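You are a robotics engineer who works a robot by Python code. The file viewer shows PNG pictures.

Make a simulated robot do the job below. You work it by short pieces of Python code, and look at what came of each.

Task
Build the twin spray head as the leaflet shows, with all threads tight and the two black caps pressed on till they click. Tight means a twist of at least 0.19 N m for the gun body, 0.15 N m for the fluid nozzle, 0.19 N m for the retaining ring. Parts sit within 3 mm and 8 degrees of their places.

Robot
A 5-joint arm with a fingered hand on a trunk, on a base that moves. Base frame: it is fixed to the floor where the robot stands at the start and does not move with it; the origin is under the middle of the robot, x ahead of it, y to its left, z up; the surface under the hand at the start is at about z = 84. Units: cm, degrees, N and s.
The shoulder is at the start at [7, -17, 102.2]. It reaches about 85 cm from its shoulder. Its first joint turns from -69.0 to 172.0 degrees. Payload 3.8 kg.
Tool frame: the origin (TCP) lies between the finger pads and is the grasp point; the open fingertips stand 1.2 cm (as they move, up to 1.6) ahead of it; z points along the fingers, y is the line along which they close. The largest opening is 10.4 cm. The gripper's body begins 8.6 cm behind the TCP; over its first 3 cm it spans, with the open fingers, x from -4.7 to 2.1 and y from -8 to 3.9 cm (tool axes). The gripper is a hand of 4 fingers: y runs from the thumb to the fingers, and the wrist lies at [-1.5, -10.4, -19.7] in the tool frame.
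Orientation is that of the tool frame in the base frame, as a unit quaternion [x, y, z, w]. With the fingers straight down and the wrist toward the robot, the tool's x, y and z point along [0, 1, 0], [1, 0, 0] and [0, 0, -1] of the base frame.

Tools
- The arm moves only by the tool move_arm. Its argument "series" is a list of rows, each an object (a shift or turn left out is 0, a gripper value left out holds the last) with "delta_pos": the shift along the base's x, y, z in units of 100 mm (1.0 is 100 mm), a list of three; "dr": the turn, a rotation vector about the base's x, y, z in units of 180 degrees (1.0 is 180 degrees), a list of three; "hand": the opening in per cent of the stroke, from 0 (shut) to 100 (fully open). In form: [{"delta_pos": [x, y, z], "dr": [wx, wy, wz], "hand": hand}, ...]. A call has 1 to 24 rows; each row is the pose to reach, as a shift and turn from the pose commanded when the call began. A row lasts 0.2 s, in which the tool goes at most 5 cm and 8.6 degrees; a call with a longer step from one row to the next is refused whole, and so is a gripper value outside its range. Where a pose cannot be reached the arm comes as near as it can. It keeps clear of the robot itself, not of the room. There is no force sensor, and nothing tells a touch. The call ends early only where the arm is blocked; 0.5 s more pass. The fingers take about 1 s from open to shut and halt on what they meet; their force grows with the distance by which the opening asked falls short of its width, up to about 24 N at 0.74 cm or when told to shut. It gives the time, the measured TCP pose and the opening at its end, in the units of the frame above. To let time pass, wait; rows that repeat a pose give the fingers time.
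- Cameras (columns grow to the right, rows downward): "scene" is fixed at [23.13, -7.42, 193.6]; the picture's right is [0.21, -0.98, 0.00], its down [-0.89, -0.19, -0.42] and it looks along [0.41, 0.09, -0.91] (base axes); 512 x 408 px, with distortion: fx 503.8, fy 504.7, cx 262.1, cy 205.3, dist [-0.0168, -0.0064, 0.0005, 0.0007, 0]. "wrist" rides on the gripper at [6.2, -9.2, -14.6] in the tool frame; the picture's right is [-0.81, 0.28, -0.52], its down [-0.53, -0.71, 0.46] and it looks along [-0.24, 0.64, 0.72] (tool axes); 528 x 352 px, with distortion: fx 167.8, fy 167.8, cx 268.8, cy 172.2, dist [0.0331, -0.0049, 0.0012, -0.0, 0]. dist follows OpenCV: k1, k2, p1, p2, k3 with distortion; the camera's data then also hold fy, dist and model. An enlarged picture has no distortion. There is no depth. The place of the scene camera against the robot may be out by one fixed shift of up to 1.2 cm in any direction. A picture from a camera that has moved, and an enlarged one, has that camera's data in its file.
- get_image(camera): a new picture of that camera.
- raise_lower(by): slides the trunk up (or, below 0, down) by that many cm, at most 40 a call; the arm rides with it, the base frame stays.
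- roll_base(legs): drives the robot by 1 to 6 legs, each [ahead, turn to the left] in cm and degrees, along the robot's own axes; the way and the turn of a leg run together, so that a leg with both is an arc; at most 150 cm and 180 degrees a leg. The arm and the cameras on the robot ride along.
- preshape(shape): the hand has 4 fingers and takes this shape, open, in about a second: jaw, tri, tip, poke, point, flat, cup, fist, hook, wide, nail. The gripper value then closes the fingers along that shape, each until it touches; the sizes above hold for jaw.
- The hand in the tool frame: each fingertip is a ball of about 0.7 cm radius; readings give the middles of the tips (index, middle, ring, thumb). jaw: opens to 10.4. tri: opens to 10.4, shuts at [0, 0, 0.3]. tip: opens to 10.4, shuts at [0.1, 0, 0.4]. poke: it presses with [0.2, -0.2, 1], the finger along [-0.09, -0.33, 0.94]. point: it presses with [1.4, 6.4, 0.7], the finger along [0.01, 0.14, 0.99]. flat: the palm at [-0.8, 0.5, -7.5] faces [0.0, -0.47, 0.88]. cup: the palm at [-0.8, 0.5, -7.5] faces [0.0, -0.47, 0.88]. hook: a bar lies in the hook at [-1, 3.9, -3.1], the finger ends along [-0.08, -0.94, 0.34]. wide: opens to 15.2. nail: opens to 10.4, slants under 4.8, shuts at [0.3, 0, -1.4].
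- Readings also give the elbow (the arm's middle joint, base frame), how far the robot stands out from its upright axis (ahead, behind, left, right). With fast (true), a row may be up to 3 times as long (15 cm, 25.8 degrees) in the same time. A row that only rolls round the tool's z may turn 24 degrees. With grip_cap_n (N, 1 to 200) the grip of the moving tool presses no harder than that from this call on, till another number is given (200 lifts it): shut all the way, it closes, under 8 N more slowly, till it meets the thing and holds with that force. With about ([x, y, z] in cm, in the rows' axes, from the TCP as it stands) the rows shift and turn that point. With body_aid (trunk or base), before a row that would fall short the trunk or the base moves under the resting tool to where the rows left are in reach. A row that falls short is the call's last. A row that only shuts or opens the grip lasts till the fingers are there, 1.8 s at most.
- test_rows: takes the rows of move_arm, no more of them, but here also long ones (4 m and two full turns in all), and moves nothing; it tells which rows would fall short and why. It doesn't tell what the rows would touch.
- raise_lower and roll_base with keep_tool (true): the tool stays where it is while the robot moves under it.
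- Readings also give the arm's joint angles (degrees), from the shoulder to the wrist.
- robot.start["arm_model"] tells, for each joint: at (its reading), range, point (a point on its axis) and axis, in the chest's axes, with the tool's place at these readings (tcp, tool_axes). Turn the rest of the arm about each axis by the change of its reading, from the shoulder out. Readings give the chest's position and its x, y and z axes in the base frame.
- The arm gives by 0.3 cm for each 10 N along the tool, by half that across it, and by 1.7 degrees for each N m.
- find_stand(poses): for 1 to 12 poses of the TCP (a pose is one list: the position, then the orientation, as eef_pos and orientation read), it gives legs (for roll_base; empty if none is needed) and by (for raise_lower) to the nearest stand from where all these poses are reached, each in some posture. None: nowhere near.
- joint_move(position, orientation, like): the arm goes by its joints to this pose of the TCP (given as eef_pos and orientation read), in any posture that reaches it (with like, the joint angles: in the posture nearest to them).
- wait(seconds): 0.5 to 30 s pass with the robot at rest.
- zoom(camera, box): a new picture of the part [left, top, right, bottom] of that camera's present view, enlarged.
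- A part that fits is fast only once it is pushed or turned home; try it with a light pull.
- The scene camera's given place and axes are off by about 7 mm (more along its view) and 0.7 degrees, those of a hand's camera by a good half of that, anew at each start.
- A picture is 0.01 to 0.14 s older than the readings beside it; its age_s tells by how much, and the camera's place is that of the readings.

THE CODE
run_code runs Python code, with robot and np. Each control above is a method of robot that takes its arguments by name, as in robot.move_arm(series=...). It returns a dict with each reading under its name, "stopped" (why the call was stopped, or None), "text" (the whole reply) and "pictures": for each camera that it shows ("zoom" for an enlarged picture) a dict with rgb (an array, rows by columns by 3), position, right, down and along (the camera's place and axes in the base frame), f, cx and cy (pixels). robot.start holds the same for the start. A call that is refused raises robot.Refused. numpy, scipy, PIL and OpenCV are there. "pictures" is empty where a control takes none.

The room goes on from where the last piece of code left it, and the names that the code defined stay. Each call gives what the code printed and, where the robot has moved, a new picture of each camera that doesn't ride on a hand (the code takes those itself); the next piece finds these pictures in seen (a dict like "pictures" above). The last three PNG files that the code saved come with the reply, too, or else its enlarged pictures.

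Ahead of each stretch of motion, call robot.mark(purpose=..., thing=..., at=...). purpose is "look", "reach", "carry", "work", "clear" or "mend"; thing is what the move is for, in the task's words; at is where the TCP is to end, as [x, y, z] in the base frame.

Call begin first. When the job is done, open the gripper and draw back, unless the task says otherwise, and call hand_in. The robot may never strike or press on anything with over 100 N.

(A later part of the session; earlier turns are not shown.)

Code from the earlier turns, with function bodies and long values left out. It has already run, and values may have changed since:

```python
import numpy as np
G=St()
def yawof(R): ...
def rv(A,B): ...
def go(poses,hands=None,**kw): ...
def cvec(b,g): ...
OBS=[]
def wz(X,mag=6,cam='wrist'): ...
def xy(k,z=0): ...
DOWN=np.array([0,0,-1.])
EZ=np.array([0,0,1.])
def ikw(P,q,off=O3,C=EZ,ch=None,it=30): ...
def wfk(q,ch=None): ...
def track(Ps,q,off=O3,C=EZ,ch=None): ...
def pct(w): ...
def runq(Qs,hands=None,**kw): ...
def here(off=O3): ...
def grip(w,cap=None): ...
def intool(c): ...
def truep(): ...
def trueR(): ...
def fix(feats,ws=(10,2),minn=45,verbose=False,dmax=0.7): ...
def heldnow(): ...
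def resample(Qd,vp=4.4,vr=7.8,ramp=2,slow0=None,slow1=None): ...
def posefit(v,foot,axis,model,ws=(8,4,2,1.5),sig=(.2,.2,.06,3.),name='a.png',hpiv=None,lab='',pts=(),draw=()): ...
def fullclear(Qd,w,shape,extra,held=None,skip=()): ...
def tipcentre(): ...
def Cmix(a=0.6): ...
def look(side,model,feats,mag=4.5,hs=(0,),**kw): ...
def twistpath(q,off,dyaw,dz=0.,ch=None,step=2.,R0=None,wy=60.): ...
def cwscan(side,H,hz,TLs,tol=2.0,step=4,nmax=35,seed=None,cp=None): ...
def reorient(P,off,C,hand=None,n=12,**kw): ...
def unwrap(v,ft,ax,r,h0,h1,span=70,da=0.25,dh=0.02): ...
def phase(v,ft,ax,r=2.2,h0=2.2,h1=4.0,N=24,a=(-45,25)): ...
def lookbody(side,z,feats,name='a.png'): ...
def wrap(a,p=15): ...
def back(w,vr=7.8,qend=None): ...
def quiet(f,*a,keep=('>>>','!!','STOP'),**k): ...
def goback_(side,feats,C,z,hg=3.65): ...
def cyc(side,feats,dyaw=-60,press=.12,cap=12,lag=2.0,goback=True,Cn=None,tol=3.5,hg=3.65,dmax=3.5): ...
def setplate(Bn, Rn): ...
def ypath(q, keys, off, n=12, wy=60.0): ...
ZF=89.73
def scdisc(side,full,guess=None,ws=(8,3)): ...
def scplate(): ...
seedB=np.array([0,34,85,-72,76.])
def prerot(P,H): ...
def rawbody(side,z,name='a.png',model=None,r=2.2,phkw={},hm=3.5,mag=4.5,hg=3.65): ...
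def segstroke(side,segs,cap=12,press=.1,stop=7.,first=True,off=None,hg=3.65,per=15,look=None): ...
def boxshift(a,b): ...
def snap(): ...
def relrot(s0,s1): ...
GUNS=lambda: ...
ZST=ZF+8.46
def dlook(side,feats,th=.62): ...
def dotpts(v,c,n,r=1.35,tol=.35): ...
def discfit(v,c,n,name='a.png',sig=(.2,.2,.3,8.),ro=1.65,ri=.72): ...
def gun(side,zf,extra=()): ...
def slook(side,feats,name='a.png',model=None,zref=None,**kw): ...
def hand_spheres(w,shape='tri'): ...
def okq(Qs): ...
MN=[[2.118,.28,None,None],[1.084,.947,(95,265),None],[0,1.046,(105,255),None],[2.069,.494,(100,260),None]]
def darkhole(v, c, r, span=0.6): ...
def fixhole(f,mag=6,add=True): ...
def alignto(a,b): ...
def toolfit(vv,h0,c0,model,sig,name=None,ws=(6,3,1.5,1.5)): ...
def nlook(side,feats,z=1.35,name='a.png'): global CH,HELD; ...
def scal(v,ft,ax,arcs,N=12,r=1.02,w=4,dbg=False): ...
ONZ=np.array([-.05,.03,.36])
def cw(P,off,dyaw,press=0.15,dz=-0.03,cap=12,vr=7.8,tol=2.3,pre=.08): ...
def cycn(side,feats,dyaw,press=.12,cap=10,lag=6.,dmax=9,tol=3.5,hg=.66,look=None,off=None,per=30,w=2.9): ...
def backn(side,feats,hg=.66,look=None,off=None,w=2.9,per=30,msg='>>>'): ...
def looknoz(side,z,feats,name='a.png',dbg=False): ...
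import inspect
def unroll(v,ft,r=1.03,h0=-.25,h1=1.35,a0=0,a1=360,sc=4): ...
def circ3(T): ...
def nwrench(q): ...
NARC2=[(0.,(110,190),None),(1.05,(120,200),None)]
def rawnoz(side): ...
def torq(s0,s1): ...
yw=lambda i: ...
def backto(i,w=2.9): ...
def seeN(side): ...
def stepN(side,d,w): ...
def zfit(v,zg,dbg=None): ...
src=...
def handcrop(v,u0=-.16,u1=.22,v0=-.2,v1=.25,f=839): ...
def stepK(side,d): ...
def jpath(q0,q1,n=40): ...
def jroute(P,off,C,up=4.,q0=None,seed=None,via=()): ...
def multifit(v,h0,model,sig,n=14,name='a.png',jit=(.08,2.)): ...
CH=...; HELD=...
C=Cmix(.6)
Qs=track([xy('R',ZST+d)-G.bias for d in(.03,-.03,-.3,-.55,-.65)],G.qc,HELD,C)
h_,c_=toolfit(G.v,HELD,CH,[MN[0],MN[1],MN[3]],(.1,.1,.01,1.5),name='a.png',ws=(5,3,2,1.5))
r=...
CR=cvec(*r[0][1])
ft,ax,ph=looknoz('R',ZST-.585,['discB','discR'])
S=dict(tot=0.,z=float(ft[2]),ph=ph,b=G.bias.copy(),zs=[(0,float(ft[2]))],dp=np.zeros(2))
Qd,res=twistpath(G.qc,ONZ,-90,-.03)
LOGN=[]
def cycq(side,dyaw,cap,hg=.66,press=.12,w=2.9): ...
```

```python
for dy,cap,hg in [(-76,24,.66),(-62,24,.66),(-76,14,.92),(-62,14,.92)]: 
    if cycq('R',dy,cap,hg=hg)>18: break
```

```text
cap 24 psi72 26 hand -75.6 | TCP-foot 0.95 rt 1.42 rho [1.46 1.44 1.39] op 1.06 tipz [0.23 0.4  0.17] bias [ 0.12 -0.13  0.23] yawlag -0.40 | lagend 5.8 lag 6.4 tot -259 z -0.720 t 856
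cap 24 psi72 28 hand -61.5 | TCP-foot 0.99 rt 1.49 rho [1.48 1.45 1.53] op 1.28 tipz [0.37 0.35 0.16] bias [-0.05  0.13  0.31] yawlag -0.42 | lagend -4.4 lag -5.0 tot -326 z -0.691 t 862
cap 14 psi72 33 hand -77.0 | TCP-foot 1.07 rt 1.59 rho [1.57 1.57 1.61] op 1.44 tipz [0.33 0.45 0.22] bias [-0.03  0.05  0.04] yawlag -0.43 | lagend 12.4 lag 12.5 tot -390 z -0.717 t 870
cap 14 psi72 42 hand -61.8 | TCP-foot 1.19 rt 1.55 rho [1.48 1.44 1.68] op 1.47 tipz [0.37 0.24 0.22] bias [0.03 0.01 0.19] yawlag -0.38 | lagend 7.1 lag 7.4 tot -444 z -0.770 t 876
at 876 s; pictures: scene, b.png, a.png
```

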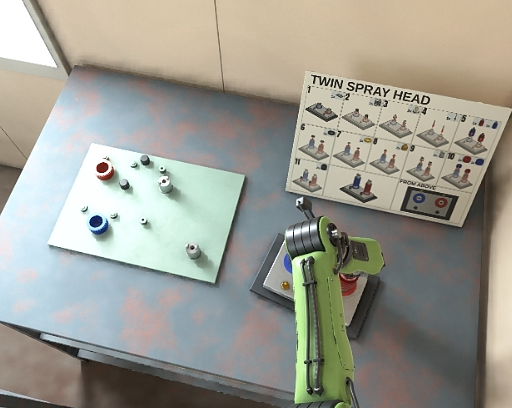

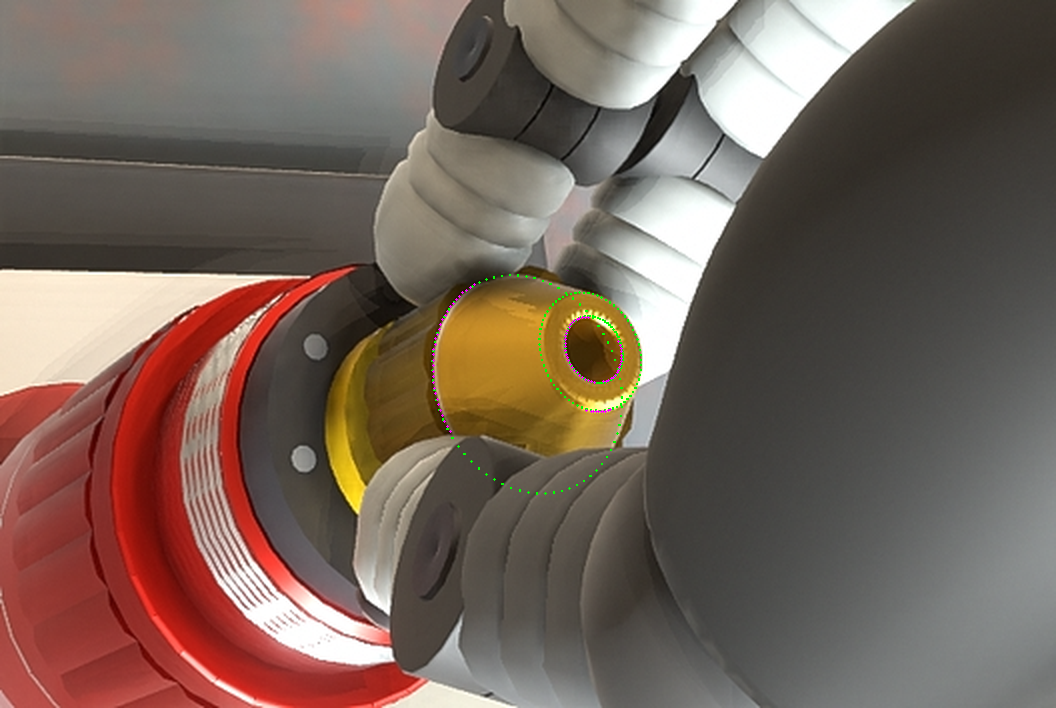

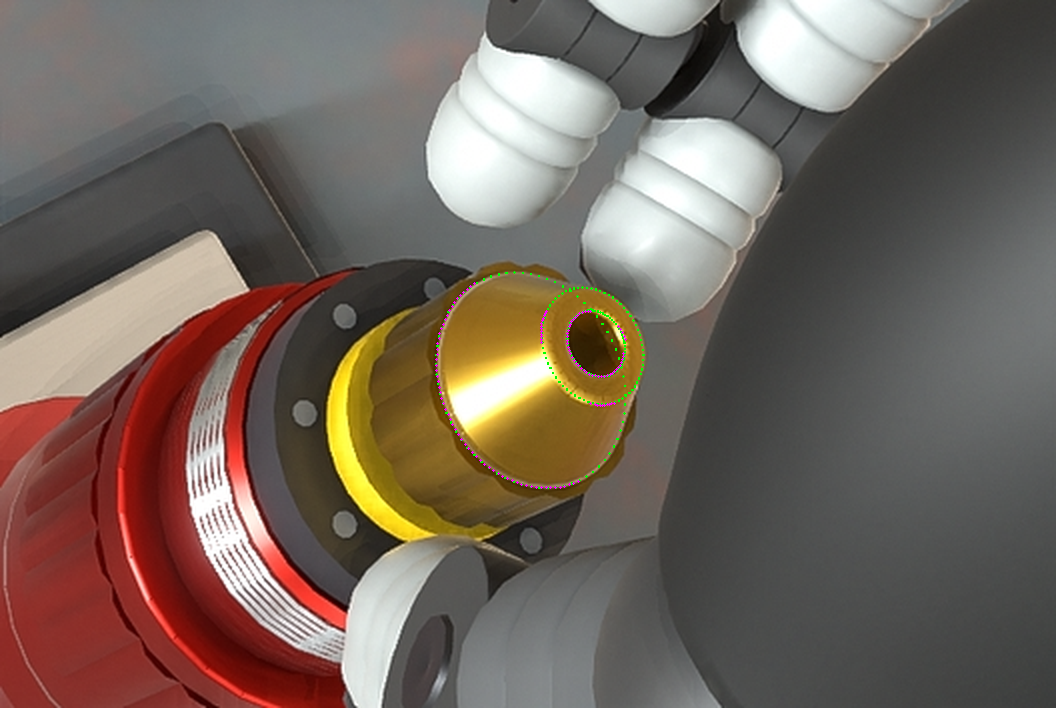

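```python
exec(src.replace("def zfit2(v,zg,dbg=None)","def zfit3(side,v,zg,dbg=None)").replace("xy('B',0.)","xy(side,0.)"))
def zres(side):
    v=[o['v'] for o in OBS if o['f']=='disc'+side and o['v']['key']==len(G.log)]
    if not v: return None
    x,r=zfit3(side,v[0],ZST-.585+S['tot']/3600);return round(float(x[5]),3),round(float((x[5]-(-.585+S['tot']/3600))*3600))
print(zres('R'))
for k in range(7):
    lag=cycq('R',-77,10,hg=.68);print('    z',zres('R'))
    if lag>18: break
```

```text
(-0.713, -17)
cap 10 psi72 60 hand -76.4 | TCP-foot 1.03 rt 1.51 rho [1.52 1.48 1.53] op 1.55 tipz [0.31 0.41 0.24] bias [-0.01  0.15  0.3 ] yawlag -0.53 | lagend -1.2 lag 0.1 tot -521 z -0.749 t 884
    z (-0.73, -1)
cap 10 psi72 55 hand -76.7 | TCP-foot 0.98 rt 1.57 rho [1.5  1.5  1.65] op 1.30 tipz [0.42 0.38 0.33] bias [-0.01  0.13  0.26] yawlag -0.45 | lagend 0.6 lag 1.0 tot -596 z -0.811 t 892
    z (-0.751, -1)
cap 10 psi72 51 hand -76.2 | TCP-foot 0.97 rt 1.50 rho [1.53 1.49 1.5 ] op 1.23 tipz [0.4  0.36 0.34] bias [0.06 0.   0.31] yawlag -0.25 | lagend 2.9 lag 3.3 tot -669 z -0.769 t 898
    z (-0.763, 30)
cap 10 psi72 50 hand -76.7 | TCP-foot 0.86 rt 1.53 rho [1.52 1.51 1.53] op 0.97 tipz [0.45 0.34 0.34] bias [-0.03  0.08  0.13] yawlag -0.44 | lagend 4.7 lag 4.8 tot -741 z -0.822 t 906
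    z (-0.794, -13)
cap 10 psi72 50 hand -76.3 | TCP-foot 0.96 rt 1.50 rho [1.41 1.49 1.55] op 1.18 tipz [0.35 0.44 0.31] bias [-0.03  0.09  0.26] yawlag -0.14 | lagend 2.3 lag 2.7 tot -815 z -0.835 t 913
    z (-0.809, 7)
cap 10 psi72 48 hand -76.4 | TCP-foot 0.91 rt 1.52 rho [1.52 1.45 1.58] op 1.53 tipz [0.29 0.45 0.19] bias [0.01 0.04 0.19] yawlag -0.14 | lagend 4.8 lag 3.9 tot -887 z -0.867 t 921
    z (-0.832, -2)
cap 10 psi72 47 hand -76.6 | TCP-foot 0.96 rt 1.57 rho [1.53 1.59 1.58] op 1.45 tipz [0.39 0.35 0.22] bias [-0.01  0.11  0.26] yawlag -0.32 | lagend 5.2 lag 6.0 tot -958 z -0.883 t 929
    z (-0.849, 9)
at 929 s; pictures: scene, b.png, a.png
```

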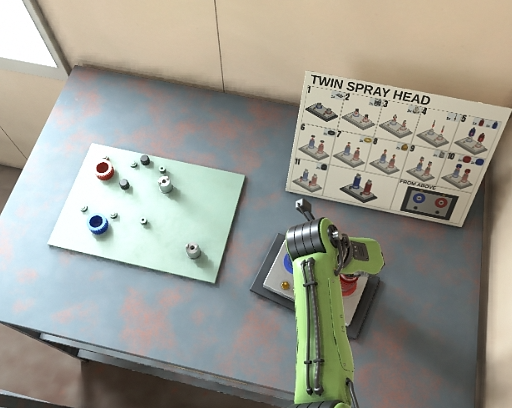

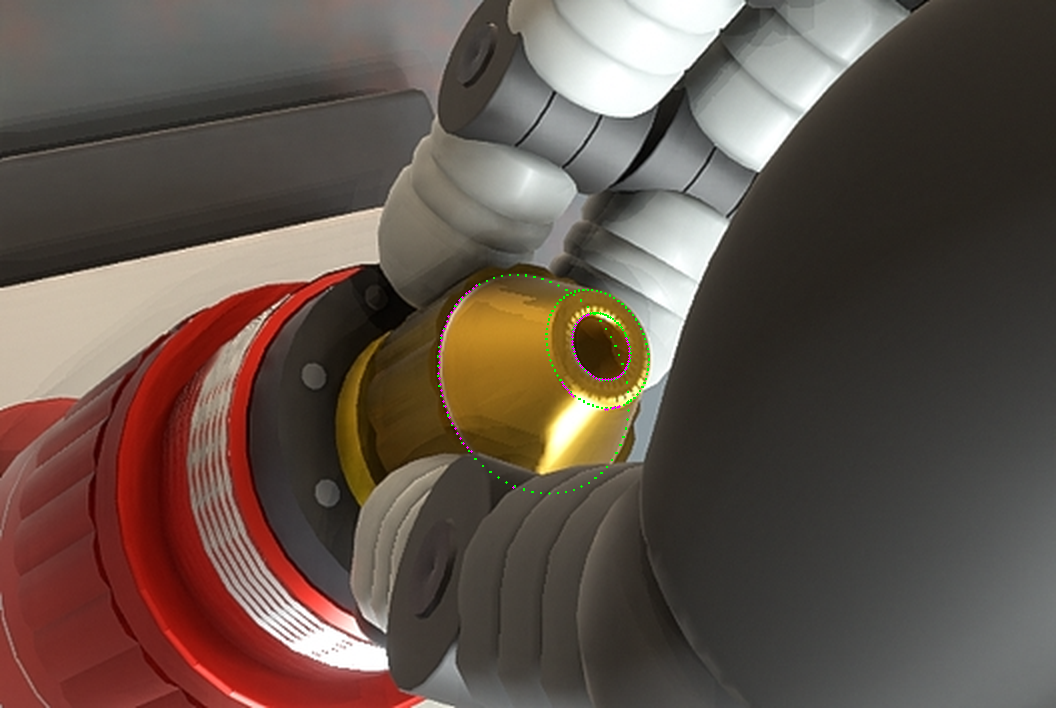

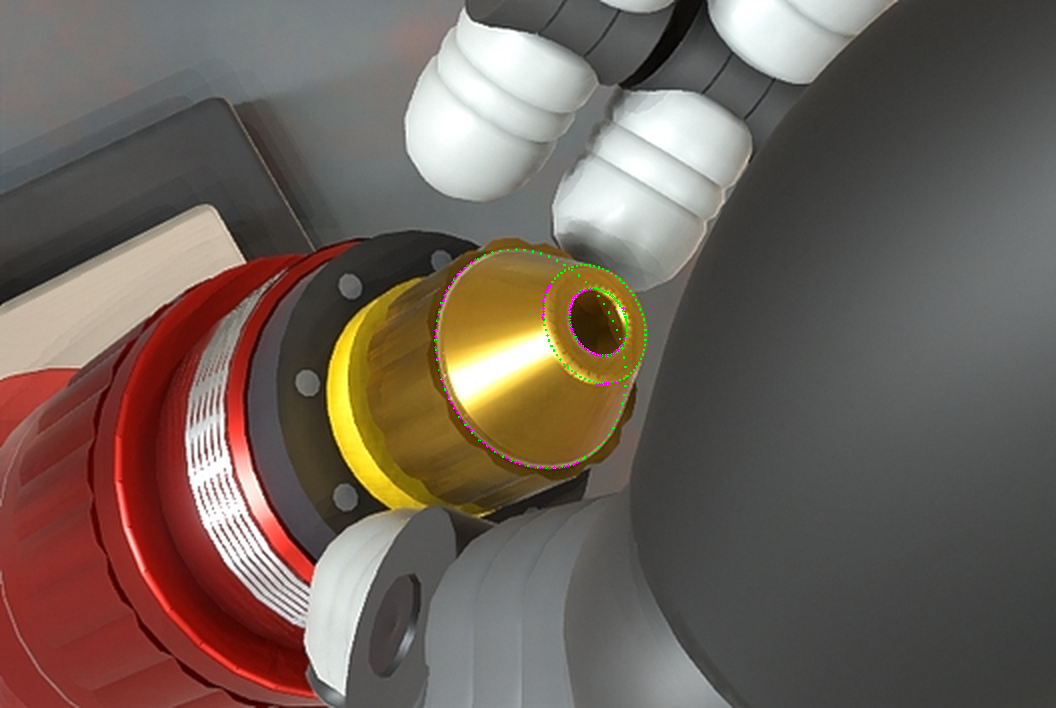

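```python
for k in range(6):
    rem=-1372-S['tot'];dy=max(-77,rem-4)
    if dy>-12: break
    lag=cycq('R',dy,10,hg=.7);print('    z',zres('R'))
    if lag>18: break
```

```text
cap 10 psi72 49 hand -76.8 | TCP-foot 0.94 rt 1.58 rho [1.55 1.54 1.63] op 1.04 tipz [0.47 0.37 0.28] bias [0.04 0.11 0.2 ] yawlag -0.40 | lagend 3.7 lag 3.9 tot -1031 z -0.882 t 936
    z (-0.871, 1)
cap 10 psi72 48 hand -76.4 | TCP-foot 0.99 rt 1.53 rho [1.47 1.49 1.6 ] op 1.20 tipz [0.39 0.45 0.36] bias [0.07 0.13 0.26] yawlag -0.03 | lagend 4.7 lag 4.1 tot -1103 z -0.932 t 943
    z (-0.891, 2)
cap 10 psi72 48 hand -76.8 | TCP-foot 0.89 rt 1.55 rho [1.52 1.52 1.58] op 1.31 tipz [0.41 0.43 0.28] bias [-0.01  0.24  0.17] yawlag -0.41 | lagend 5.4 lag 6.0 tot -1174 z -0.944 t 950
    z (-0.911, -1)
cap 10 psi72 49 hand -76.5 | TCP-foot 0.98 rt 1.54 rho [1.57 1.44 1.58] op 1.24 tipz [0.33 0.41 0.27] bias [-0.    0.12  0.26] yawlag -0.07 | lagend 4.6 lag 5.8 tot -1245 z -0.962 t 958
    z (-0.928, 12)
cap 10 psi72 50 hand -77.0 | TCP-foot 0.93 rt 1.50 rho [1.41 1.46 1.58] op 1.34 tipz [0.43 0.37 0.31] bias [-0.01  0.17  0.16] yawlag -0.41 | lagend 3.7 lag 4.3 tot -1317 z -0.977 t 966
    z (-0.953, -9)
cap 10 psi72 50 hand -58.1 | TCP-foot 0.97 rt 1.52 rho [1.47 1.45 1.6 ] op 1.37 tipz [0.38 0.45 0.3 ] bias [-0.12  0.08  0.23] yawlag -0.43 | lagend 2.9 lag 3.2 tot -1372 z -1.007 t 972
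    z (-0.971, -19)
at 972 s; pictures: scene, b.png, a.png
```

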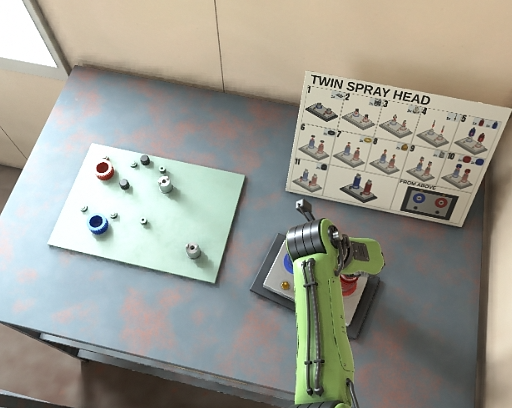

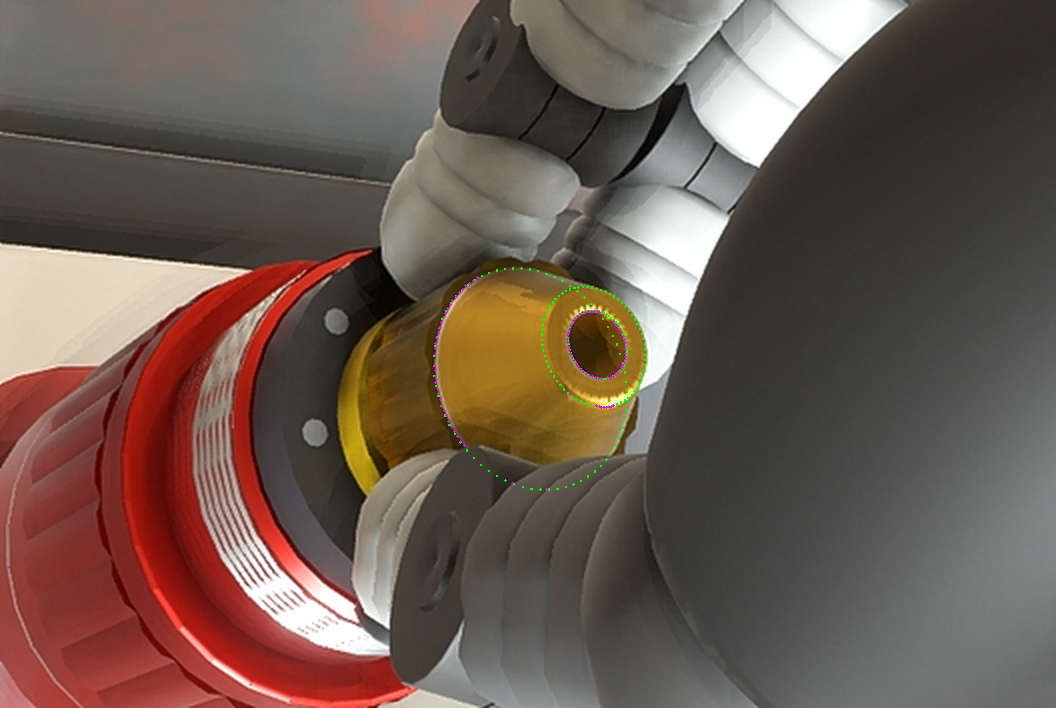

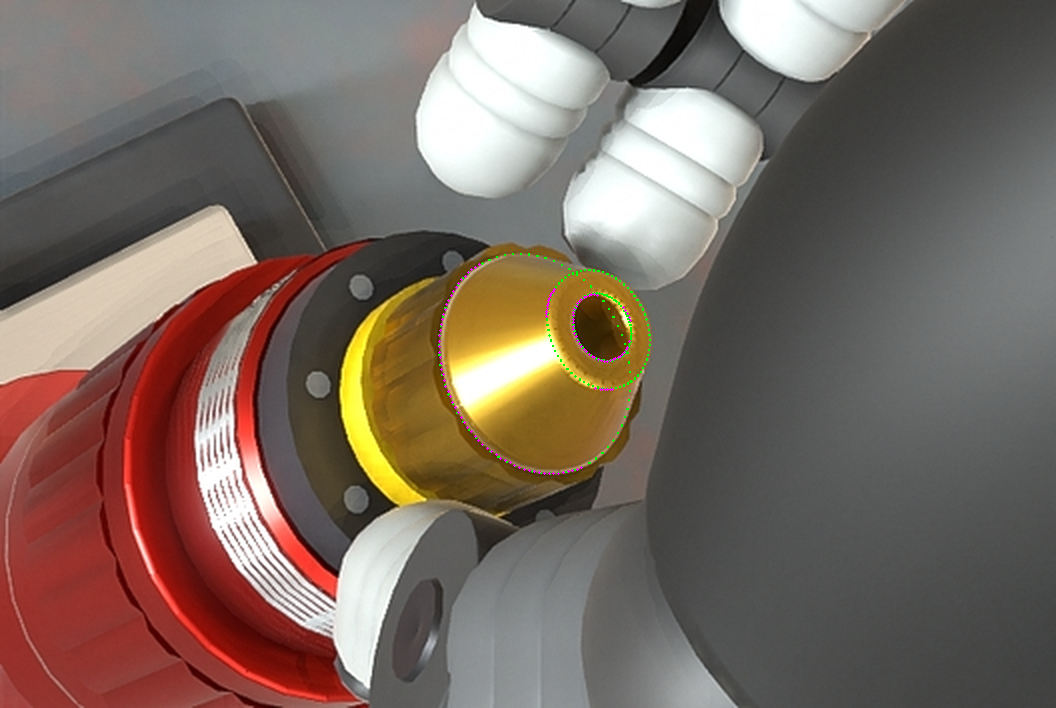

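```python
HGN=.66;S['z']=ZST-1.02;S['C']=G.cmd[1].T@DOWN
def setup(side,press=.05):
    q1,e=ikw(xy(side,S['z']+HGN)-S['b']-[0,0,press],G.qc,ONZ,S['C'])
    G.twf,G.twres=twistpath(q1,ONZ,-80,-.03,step=1.);G.tw0=q1.copy();S['i']=0
def seeN(side,exp=0.):
    ft,ax,ph,it=rawnoz(side)();d=wrap(ph[0]-S['ph']-exp,30)+exp;S['tot']+=d;S['ph']=ph[0]
    print('  d %.1f tot %.1f'%(d,S['tot']),it.round(2),np.array(G.st['fingertips'])[[0,1,3]].ravel(),'op',G.st['opening'],'lag %.2f %.2f'%(rv(G.R,G.cmd[1])[2],rv(trueR(),G.cmd[1])[2]),'z',zres(side))
srcR=inspect.getsource(rawnoz).replace("a0=-60,a1=150","a0=-80,a1=130");exec(srcR)
setup('R');print(S['b'],G.bias,G.twf[[0,40,72]].round(0))
Qs=[G.twf[i] for i in(0,8,24,40,56,68,72,72)]
ok=go([G.cmd if False else wfk(Qs[0]),wfk(Qs[0])]+[wfk(q) for q in Qs[1:]],[pct(2.9)]+[0]*8,grip_cap_n=20,fast=True);G.qc=Qs[-1].copy();S['i']=72;G.tw=G.twf[:73]
print(ok,G.st['time_s']);seeN('R',-52);s0=snap()
```

```text
[-0.046  0.112  0.174] [0.022 0.082 0.162] [[   6.   35.   80.  -85.   86.]
 [  21.   32.   62. -100.  113.]
 [  38.   30.   35. -103.  136.]]
True 975.1
   foot [ 0.006  0.003 -1.008] [15.3, 14.6] rt 1.01 bias [-0.42 -0.29  0.35]
  d -46.5 tot -1418.7 [-0.14 -0.52  0.46] [ 0.87  0.98  0.44 -0.94  0.61  0.15  0.74  0.66 -0.54] op 0.7 lag -0.64 -0.83 z (-0.988, -32)
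at 975 s; pictures: scene, a.png, c.png
```

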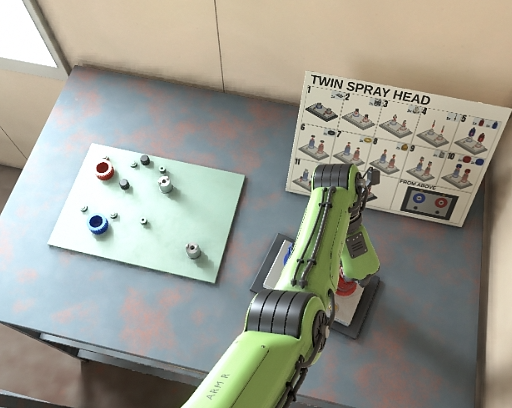

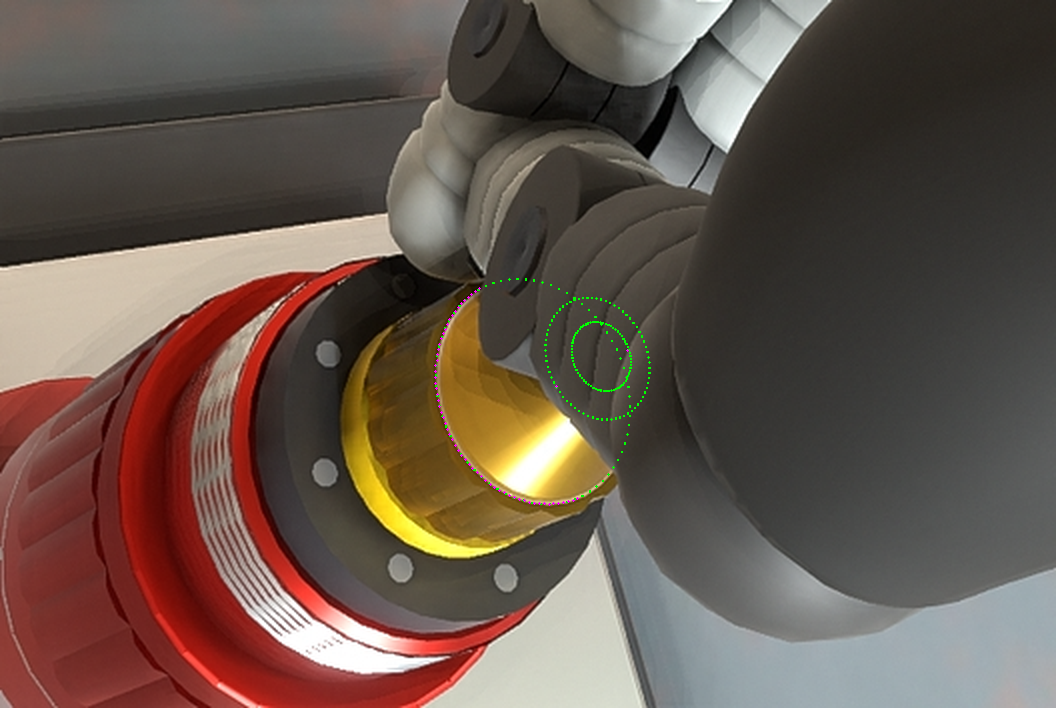

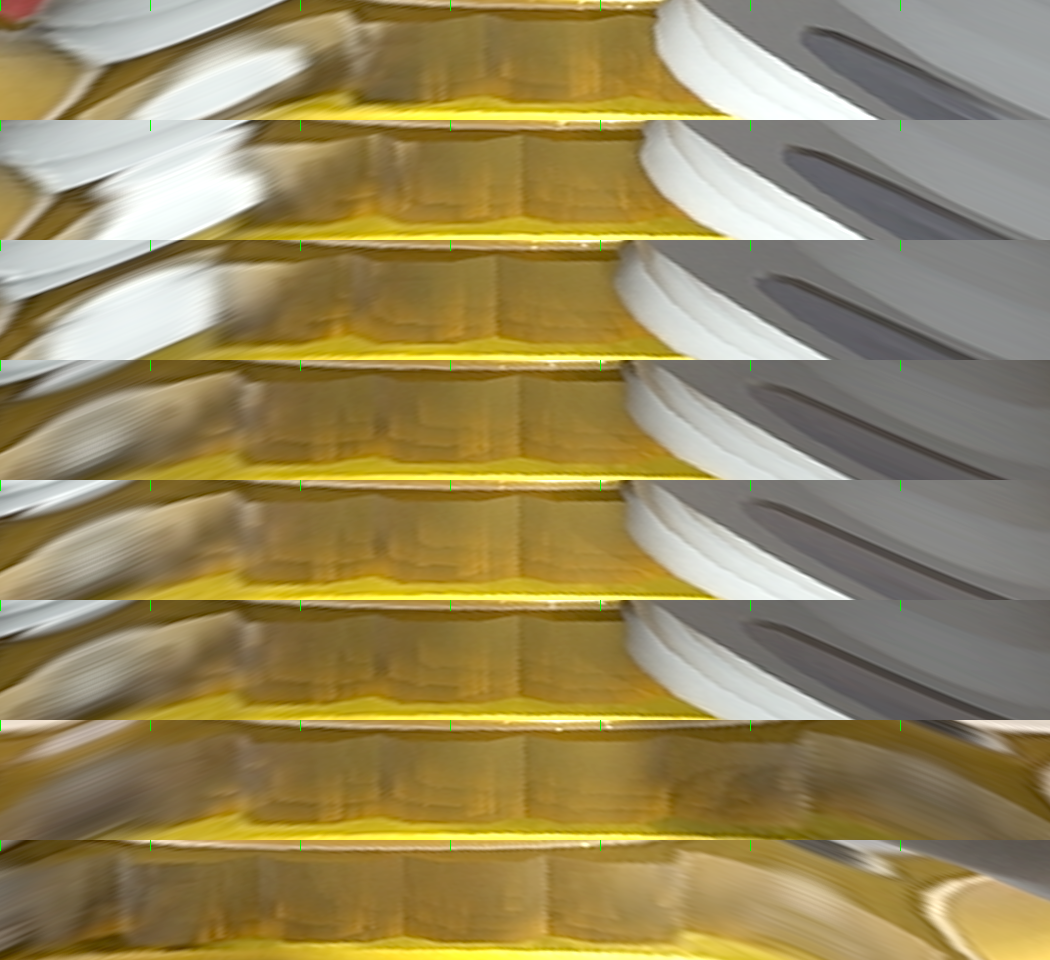

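```python
robot.mark(purpose='clear',thing='fluid nozzle',at=[float(x) for x in xy('R',ZST+2.6)])
G.bias=S['b'].copy();P0=here(ONZ);C0=G.cmd[1].T@DOWN;y0=yawof(G.cmd[1])
Qa=ypath(G.qc,[(P0+[0,0,1.3],y0+1,C0)],ONZ);Qb=ypath(Qa[-1],[(P0+[0,0,2.8],y0+3,C0)],ONZ)
print(Qa[-1].round(0),Qb[-1].round(0),(wfk(Qb[-1])[1].T@DOWN).round(3))
go([wfk(Qa[-1]),wfk(Qb[-1]),wfk(Qb[-1])],[0,pct(2.9),pct(2.9)]);G.qc=Qb[-1].copy()
seeN('R')
```

```text
[  36.   30.   40. -107.  135.] [  34.   31.   46. -110.  133.] [-0.002  0.02   1.   ]
   foot [-0.044 -0.002 -1.044] [13.4, 13.2] rt 2.31 bias [0.02 0.06 0.12]
  d -1.6 tot -1420.3 [-0.16  0.13  3.06] [ 0.91  2.23  0.37 -0.88  2.14  0.37 -0.07 -2.25  0.33] op 3.06 lag -0.37 -0.43 z (-0.996, -59)
at 977 s; pictures: scene, a.png, c.png
```

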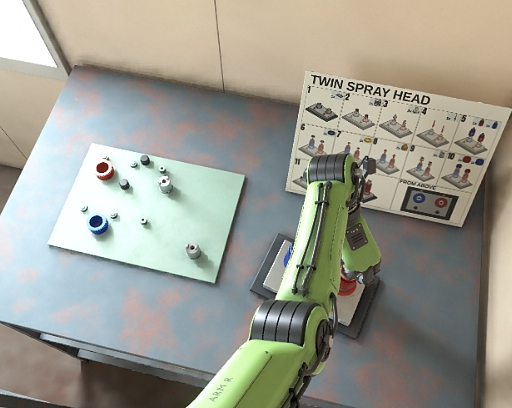

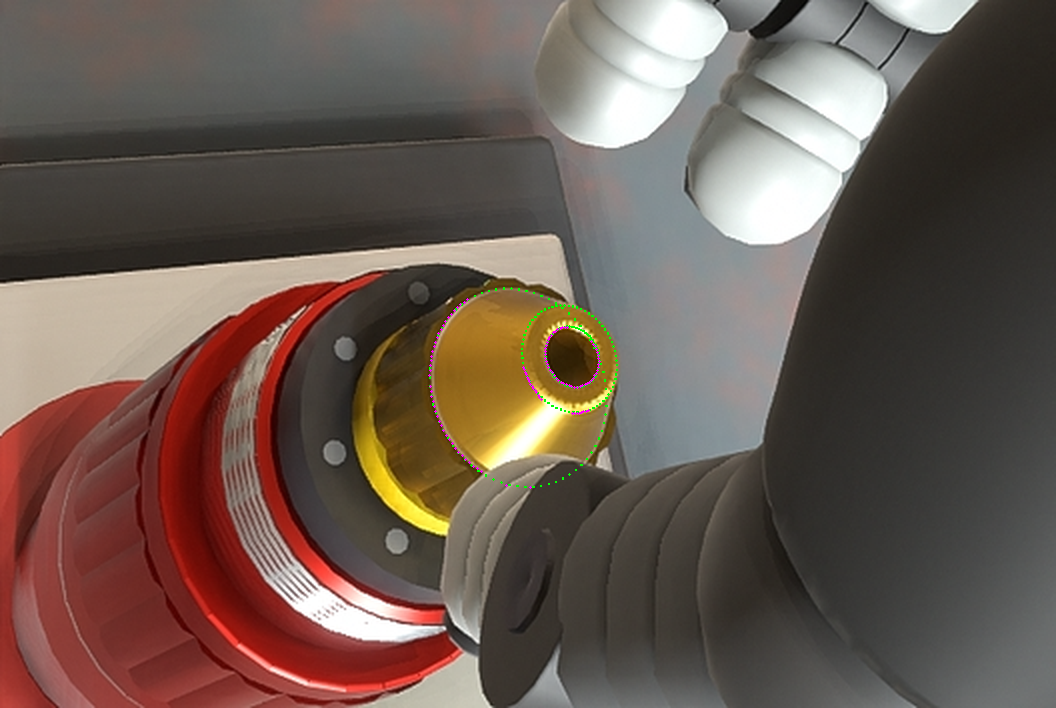

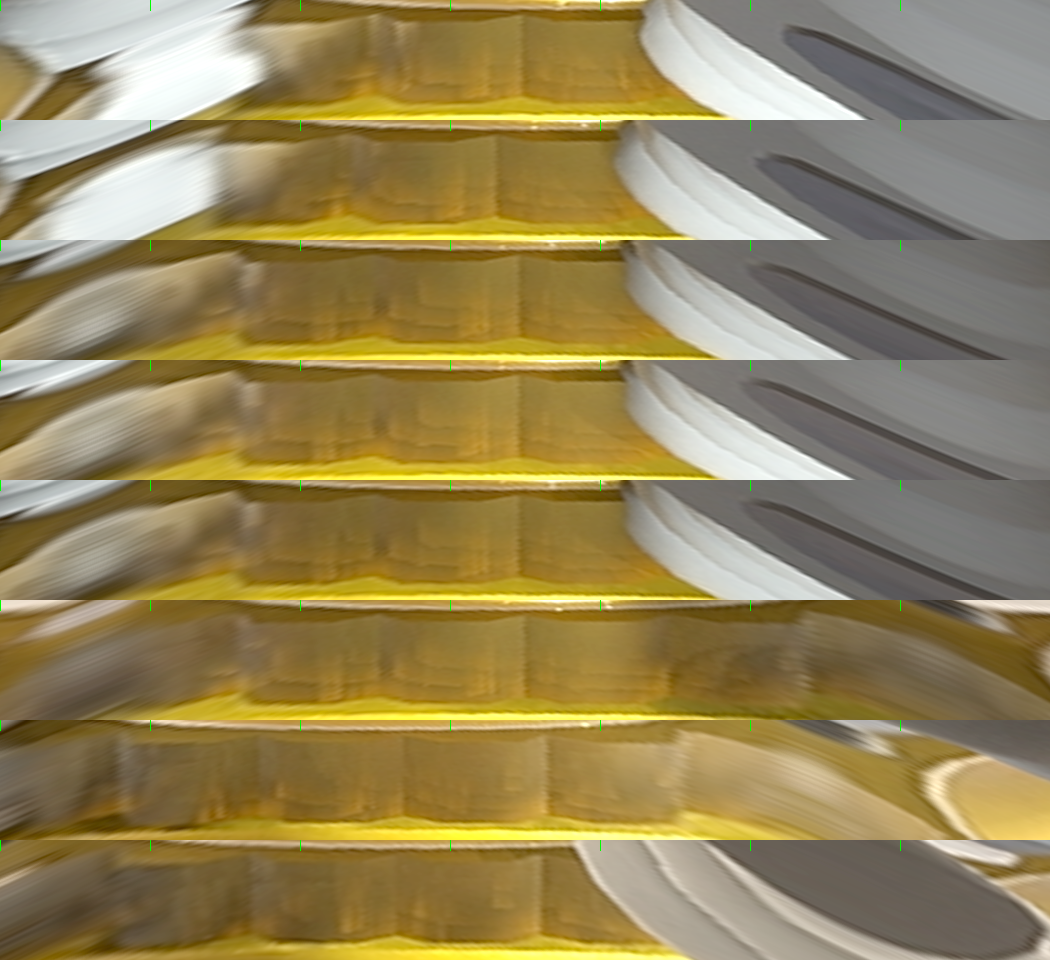

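```python
VR={o['v']['key']:o['v'] for o in OBS if o['f']=='discR' and o['v']['cam']=='wrist' and o['v']['key']>320}
ks=sorted(VR);zsR=S['zs'];k_end=len(G.log)-2   # key of last stroke start view
for j in range(1,13):
    t=zsR[-j][0]
    for k in (k_end-2*(j-1)-1,k_end-2*(j-1)):
        if k in VR:
            x,r=zfit3('R',VR[k],ZST-.585+t/3600);print(k,round(t),round(yw(k-1)),G.log[k-1]['opening'],round(x[5],3),round((x[5]+.585-t/3600)*3600),r,end=' | ')
    print()
for k in ks[-2:]:
    for zg in(-.975,-.99,-1.0):
        x,r=zfit3('R',VR[k],ZST+zg,dbg='b.png');print(k,x.round(3),r)
print([np.round(o['c'],3) for o in quiet(scplate)],xy('B'),xy('R'))
```

```text
362 -1372 -129 1.37 -0.967 -3 [0.01, 0.01, -0.16, -0.1] | 363 -1372 -71 3.07 -0.972 -20 [0.04, 0.04, -0.14, -0.09] | 
360 -1317 -148 1.34 -0.953 -9 [0.0, 0.03, -0.1, -0.19] | 361 -1317 -71 2.96 -0.954 -10 [0.02, 0.01, -0.1, -0.05] | 
358 -1245 -147 1.24 -0.931 0 [-0.01, 0.01, -0.11, -0.17] | 359 -1245 -71 2.94 -0.927 12 [0.03, 0.0, -0.09, -0.03] | 
356 -1174 -148 1.31 -0.913 -5 [-0.03, 0.01, -0.13, -0.17] | 357 -1174 -71 2.93 -0.912 -2 [0.01, 0.01, -0.12, -0.06] | 
354 -1103 -147 1.2 -0.894 -10 [-0.0, -0.0, -0.1, -0.17] | 355 -1103 -71 2.71 -0.891 1 [0.05, -0.01, -0.09, -0.03] | 
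352 -1031 -148 1.04 -0.876 -18 [-0.02, -0.01, -0.08, -0.14] | 353 -1031 -71 2.71 -0.87 5 [0.05, 0.0, -0.09, -0.03] | 
350 -958 -147 1.45 -0.853 -5 [-0.01, 0.01, -0.05, -0.15] | 351 -958 -71 2.86 -0.849 7 [0.04, 0.02, -0.03, -0.06] | 
348 -887 -147 1.53 -0.834 -8 [-0.02, 0.01, -0.07, -0.19] | 349 -887 -71 3.05 -0.832 -3 [0.01, 0.03, -0.07, -0.07] | 
346 -815 -147 1.18 -0.809 7 [-0.03, 0.01, -0.09, -0.15] | 347 -815 -71 2.97 -0.81 5 [0.04, 0.01, -0.0, -0.03] | 
344 -741 -148 0.97 -0.795 -14 [-0.0, 0.02, -0.07, -0.21] | 345 -741 -71 2.74 -0.795 -13 [0.02, 0.01, -0.04, -0.05] | 
342 -669 -148 1.23 -0.775 -14 [-0.02, 0.01, -0.11, -0.19] | 343 -669 -71 3.04 -0.763 29 [0.06, 0.02, -0.13, -0.0] | 
340 -596 -148 1.3 -0.756 -19 [-0.03, 0.01, -0.14, -0.17] | 341 -596 -72 2.97 -0.751 -2 [0.02, 0.01, -0.12, -0.03] | 
364 [-0.023  0.002 -0.07  -0.026  0.009 -0.988] [-0.02, -0.03, -0.1, 0.02]
364 [-0.023  0.002 -0.07  -0.026  0.009 -0.988] [-0.02, -0.03, -0.09, 0.02]
364 [-0.023  0.002 -0.07  -0.028  0.009 -0.988] [-0.02, -0.03, -0.03, 0.02]
365 [-0.046 -0.005 -0.07  -0.008 -0.186 -0.996] [0.02, -0.0, -0.16, -0.11]
365 [-0.046 -0.005 -0.07  -0.008 -0.186 -0.996] [0.02, -0.0, -0.16, -0.11]
365 [-0.046 -0.005 -0.07  -0.006 -0.185 -0.995] [0.02, -0.01, -0.15, -0.09]
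[array([60.619, -6.627, 87.422]), array([ 58.   , -17.291,  87.422])] [60.626 -6.638  0.   ] [ 57.981 -17.319   0.   ]
at 977 s; pictures: b.png
```

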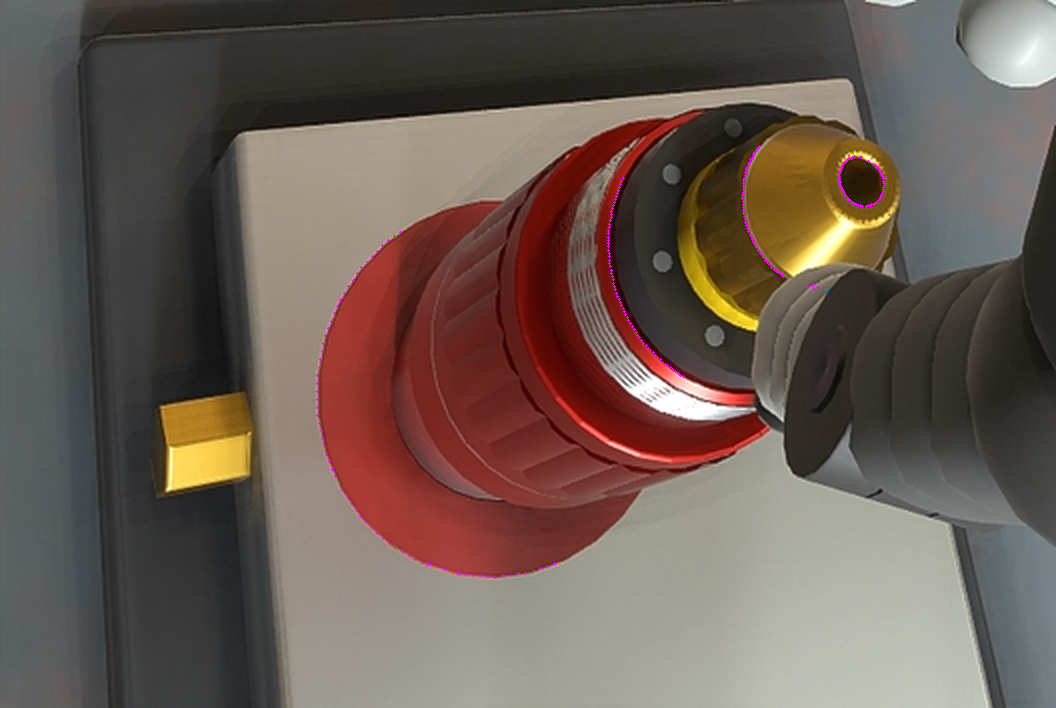

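```python
robot.mark(purpose='work',thing='fluid nozzle',at=[float(x) for x in xy('R',S['z']+1.0)])
S['tot']=-1450.3;G.bias=S['b'].copy()
def twistkey(i):
    p,R=wfk(G.twf[i]);return p+R@ONZ+G.bias,yawof(R),R.T@DOWN
P,y,C=twistkey(20)
Qd=ypath(G.qc,[(P+[0,0,1.8],y-14,C),(P,y,C)],ONZ);Qd[-1]=G.twf[20];Qs=resample(Qd,vp=2,ramp=1);print(len(Qs),np.abs(Qd[-2]-Qd[-1]).max())
runq(Qs,[pct(2.9)]*len(Qs));S['i']=20;seeN('R');b0=G.bias.copy()
grip(0,cap=12);seeN('R')
```

```text
9 0.803077070426383
   foot [-0.029 -0.026 -1.034] [14.7, 13.2] rt 2.31 bias [0.03 0.1  0.31]
  d 0.6 tot -1449.7 [-0.14  0.    0.45] [ 0.91  2.23  0.37 -0.88  2.14  0.37 -0.07 -2.25  0.33] op 3.06 lag -0.31 -0.45 z (-0.989, -3)
opening 1.44 [[0.82, 1.11, 0.38], [-0.97, 1.45, 0.42], [-2.65, -0.61, -5.95], [0.11, -1.51, 0.29]]
   foot [-0.032 -0.023 -1.041] [13.9, 13.5] rt 1.58 bias [0.05 0.12 0.32]
  d -0.2 tot -1449.9 [-0.16  0.03  0.47] [ 0.82  1.11  0.38 -0.97  1.45  0.42  0.11 -1.51  0.29] op 1.44 lag -0.31 -0.42 z (-0.991, -13)
at 981 s; pictures: scene, a.png, c.png
```

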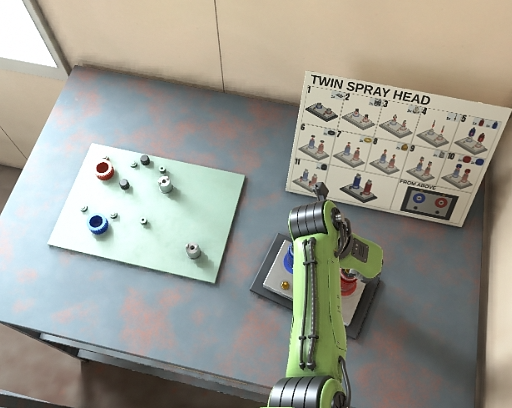

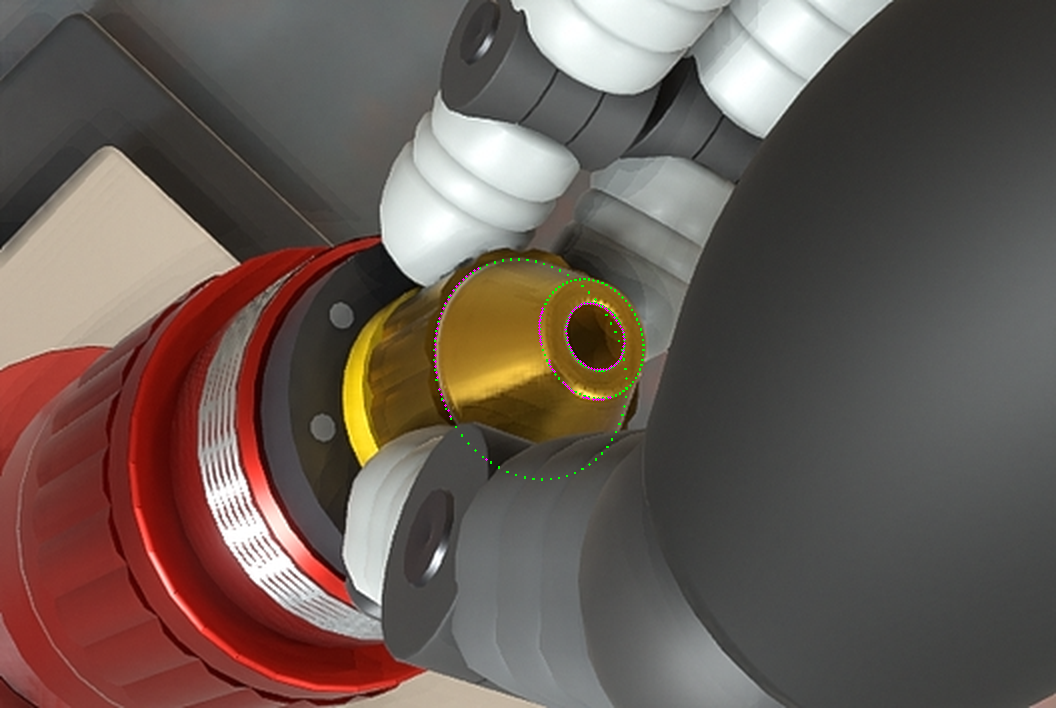

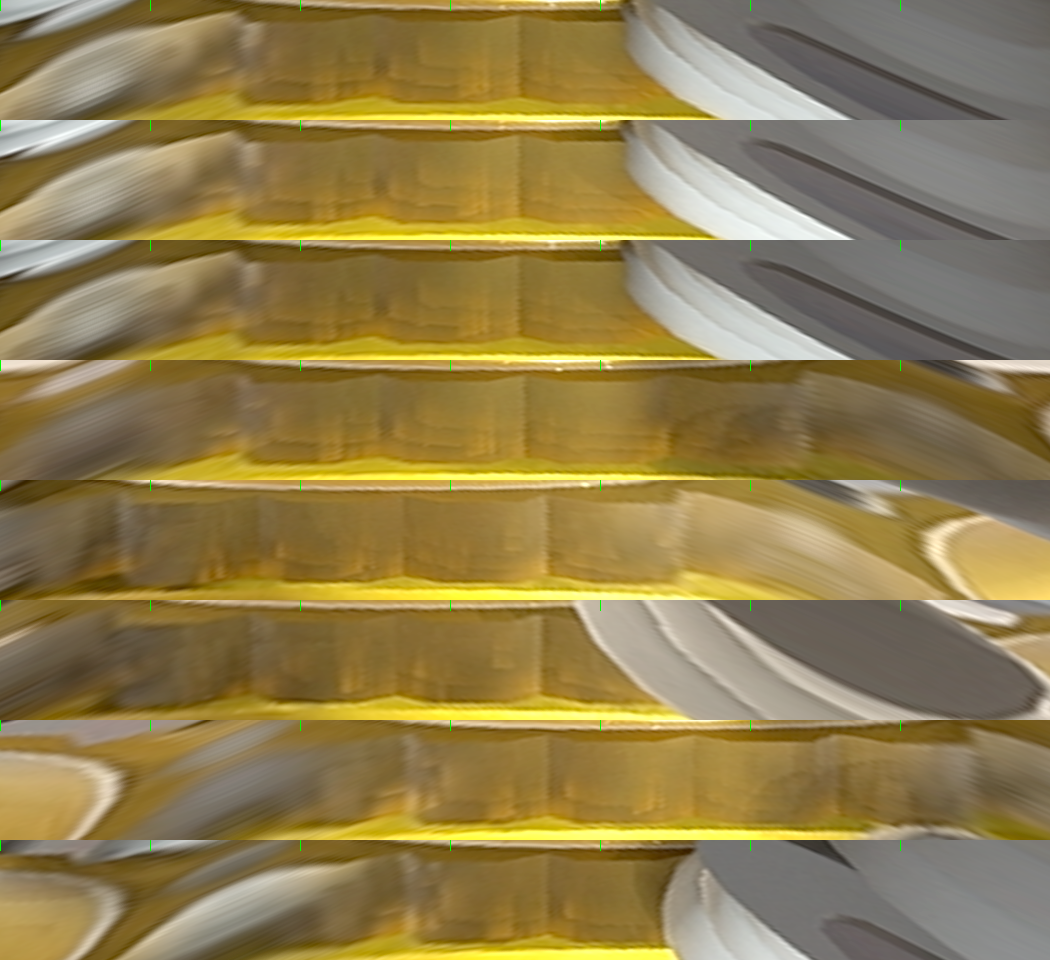

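```python
for k in range(3):
    t0=S['tot'];rt=stepK('R',6)
    if rt<1.42 or abs(G.bias-b0).max()>.25 or abs(S['tot']-t0)>2.5: break
```

```text
foot [-0.032 -0.018 -1.064] [13.5, 13.4] rt 1.56 bias [0.03 0.05 0.27]
  d -0.2 tot -1450.1 [-0.18 -0.02  0.42] [ 0.92  1.06  0.4  -0.9   1.26  0.24 -0.08 -1.65  0.27] op 1.31 lag -0.38 -0.42 z (-1.002, -52)
  i 26 opening 1.31 lag -0.38 -0.42 dq [ 0.1  0.2  0.3 -0.7  0.1]
   foot [-0.033 -0.025 -1.048] [10.9, 10.7] rt 1.31 bias [-0.01  0.1   0.51]
  d -2.8 tot -1452.9 [-0.15  0.11  0.63] [ 0.95  0.85  0.36 -0.98  1.07  0.32  0.12 -1.19  0.14] op 1.14 lag -0.37 -0.48 z (-0.995, -24)
  i 32 opening 1.14 lag -0.37 -0.48 dq [-0.1  0.2  0.9 -0.9  0.4]
at 983 s; pictures: scene, a.png, c.png
```

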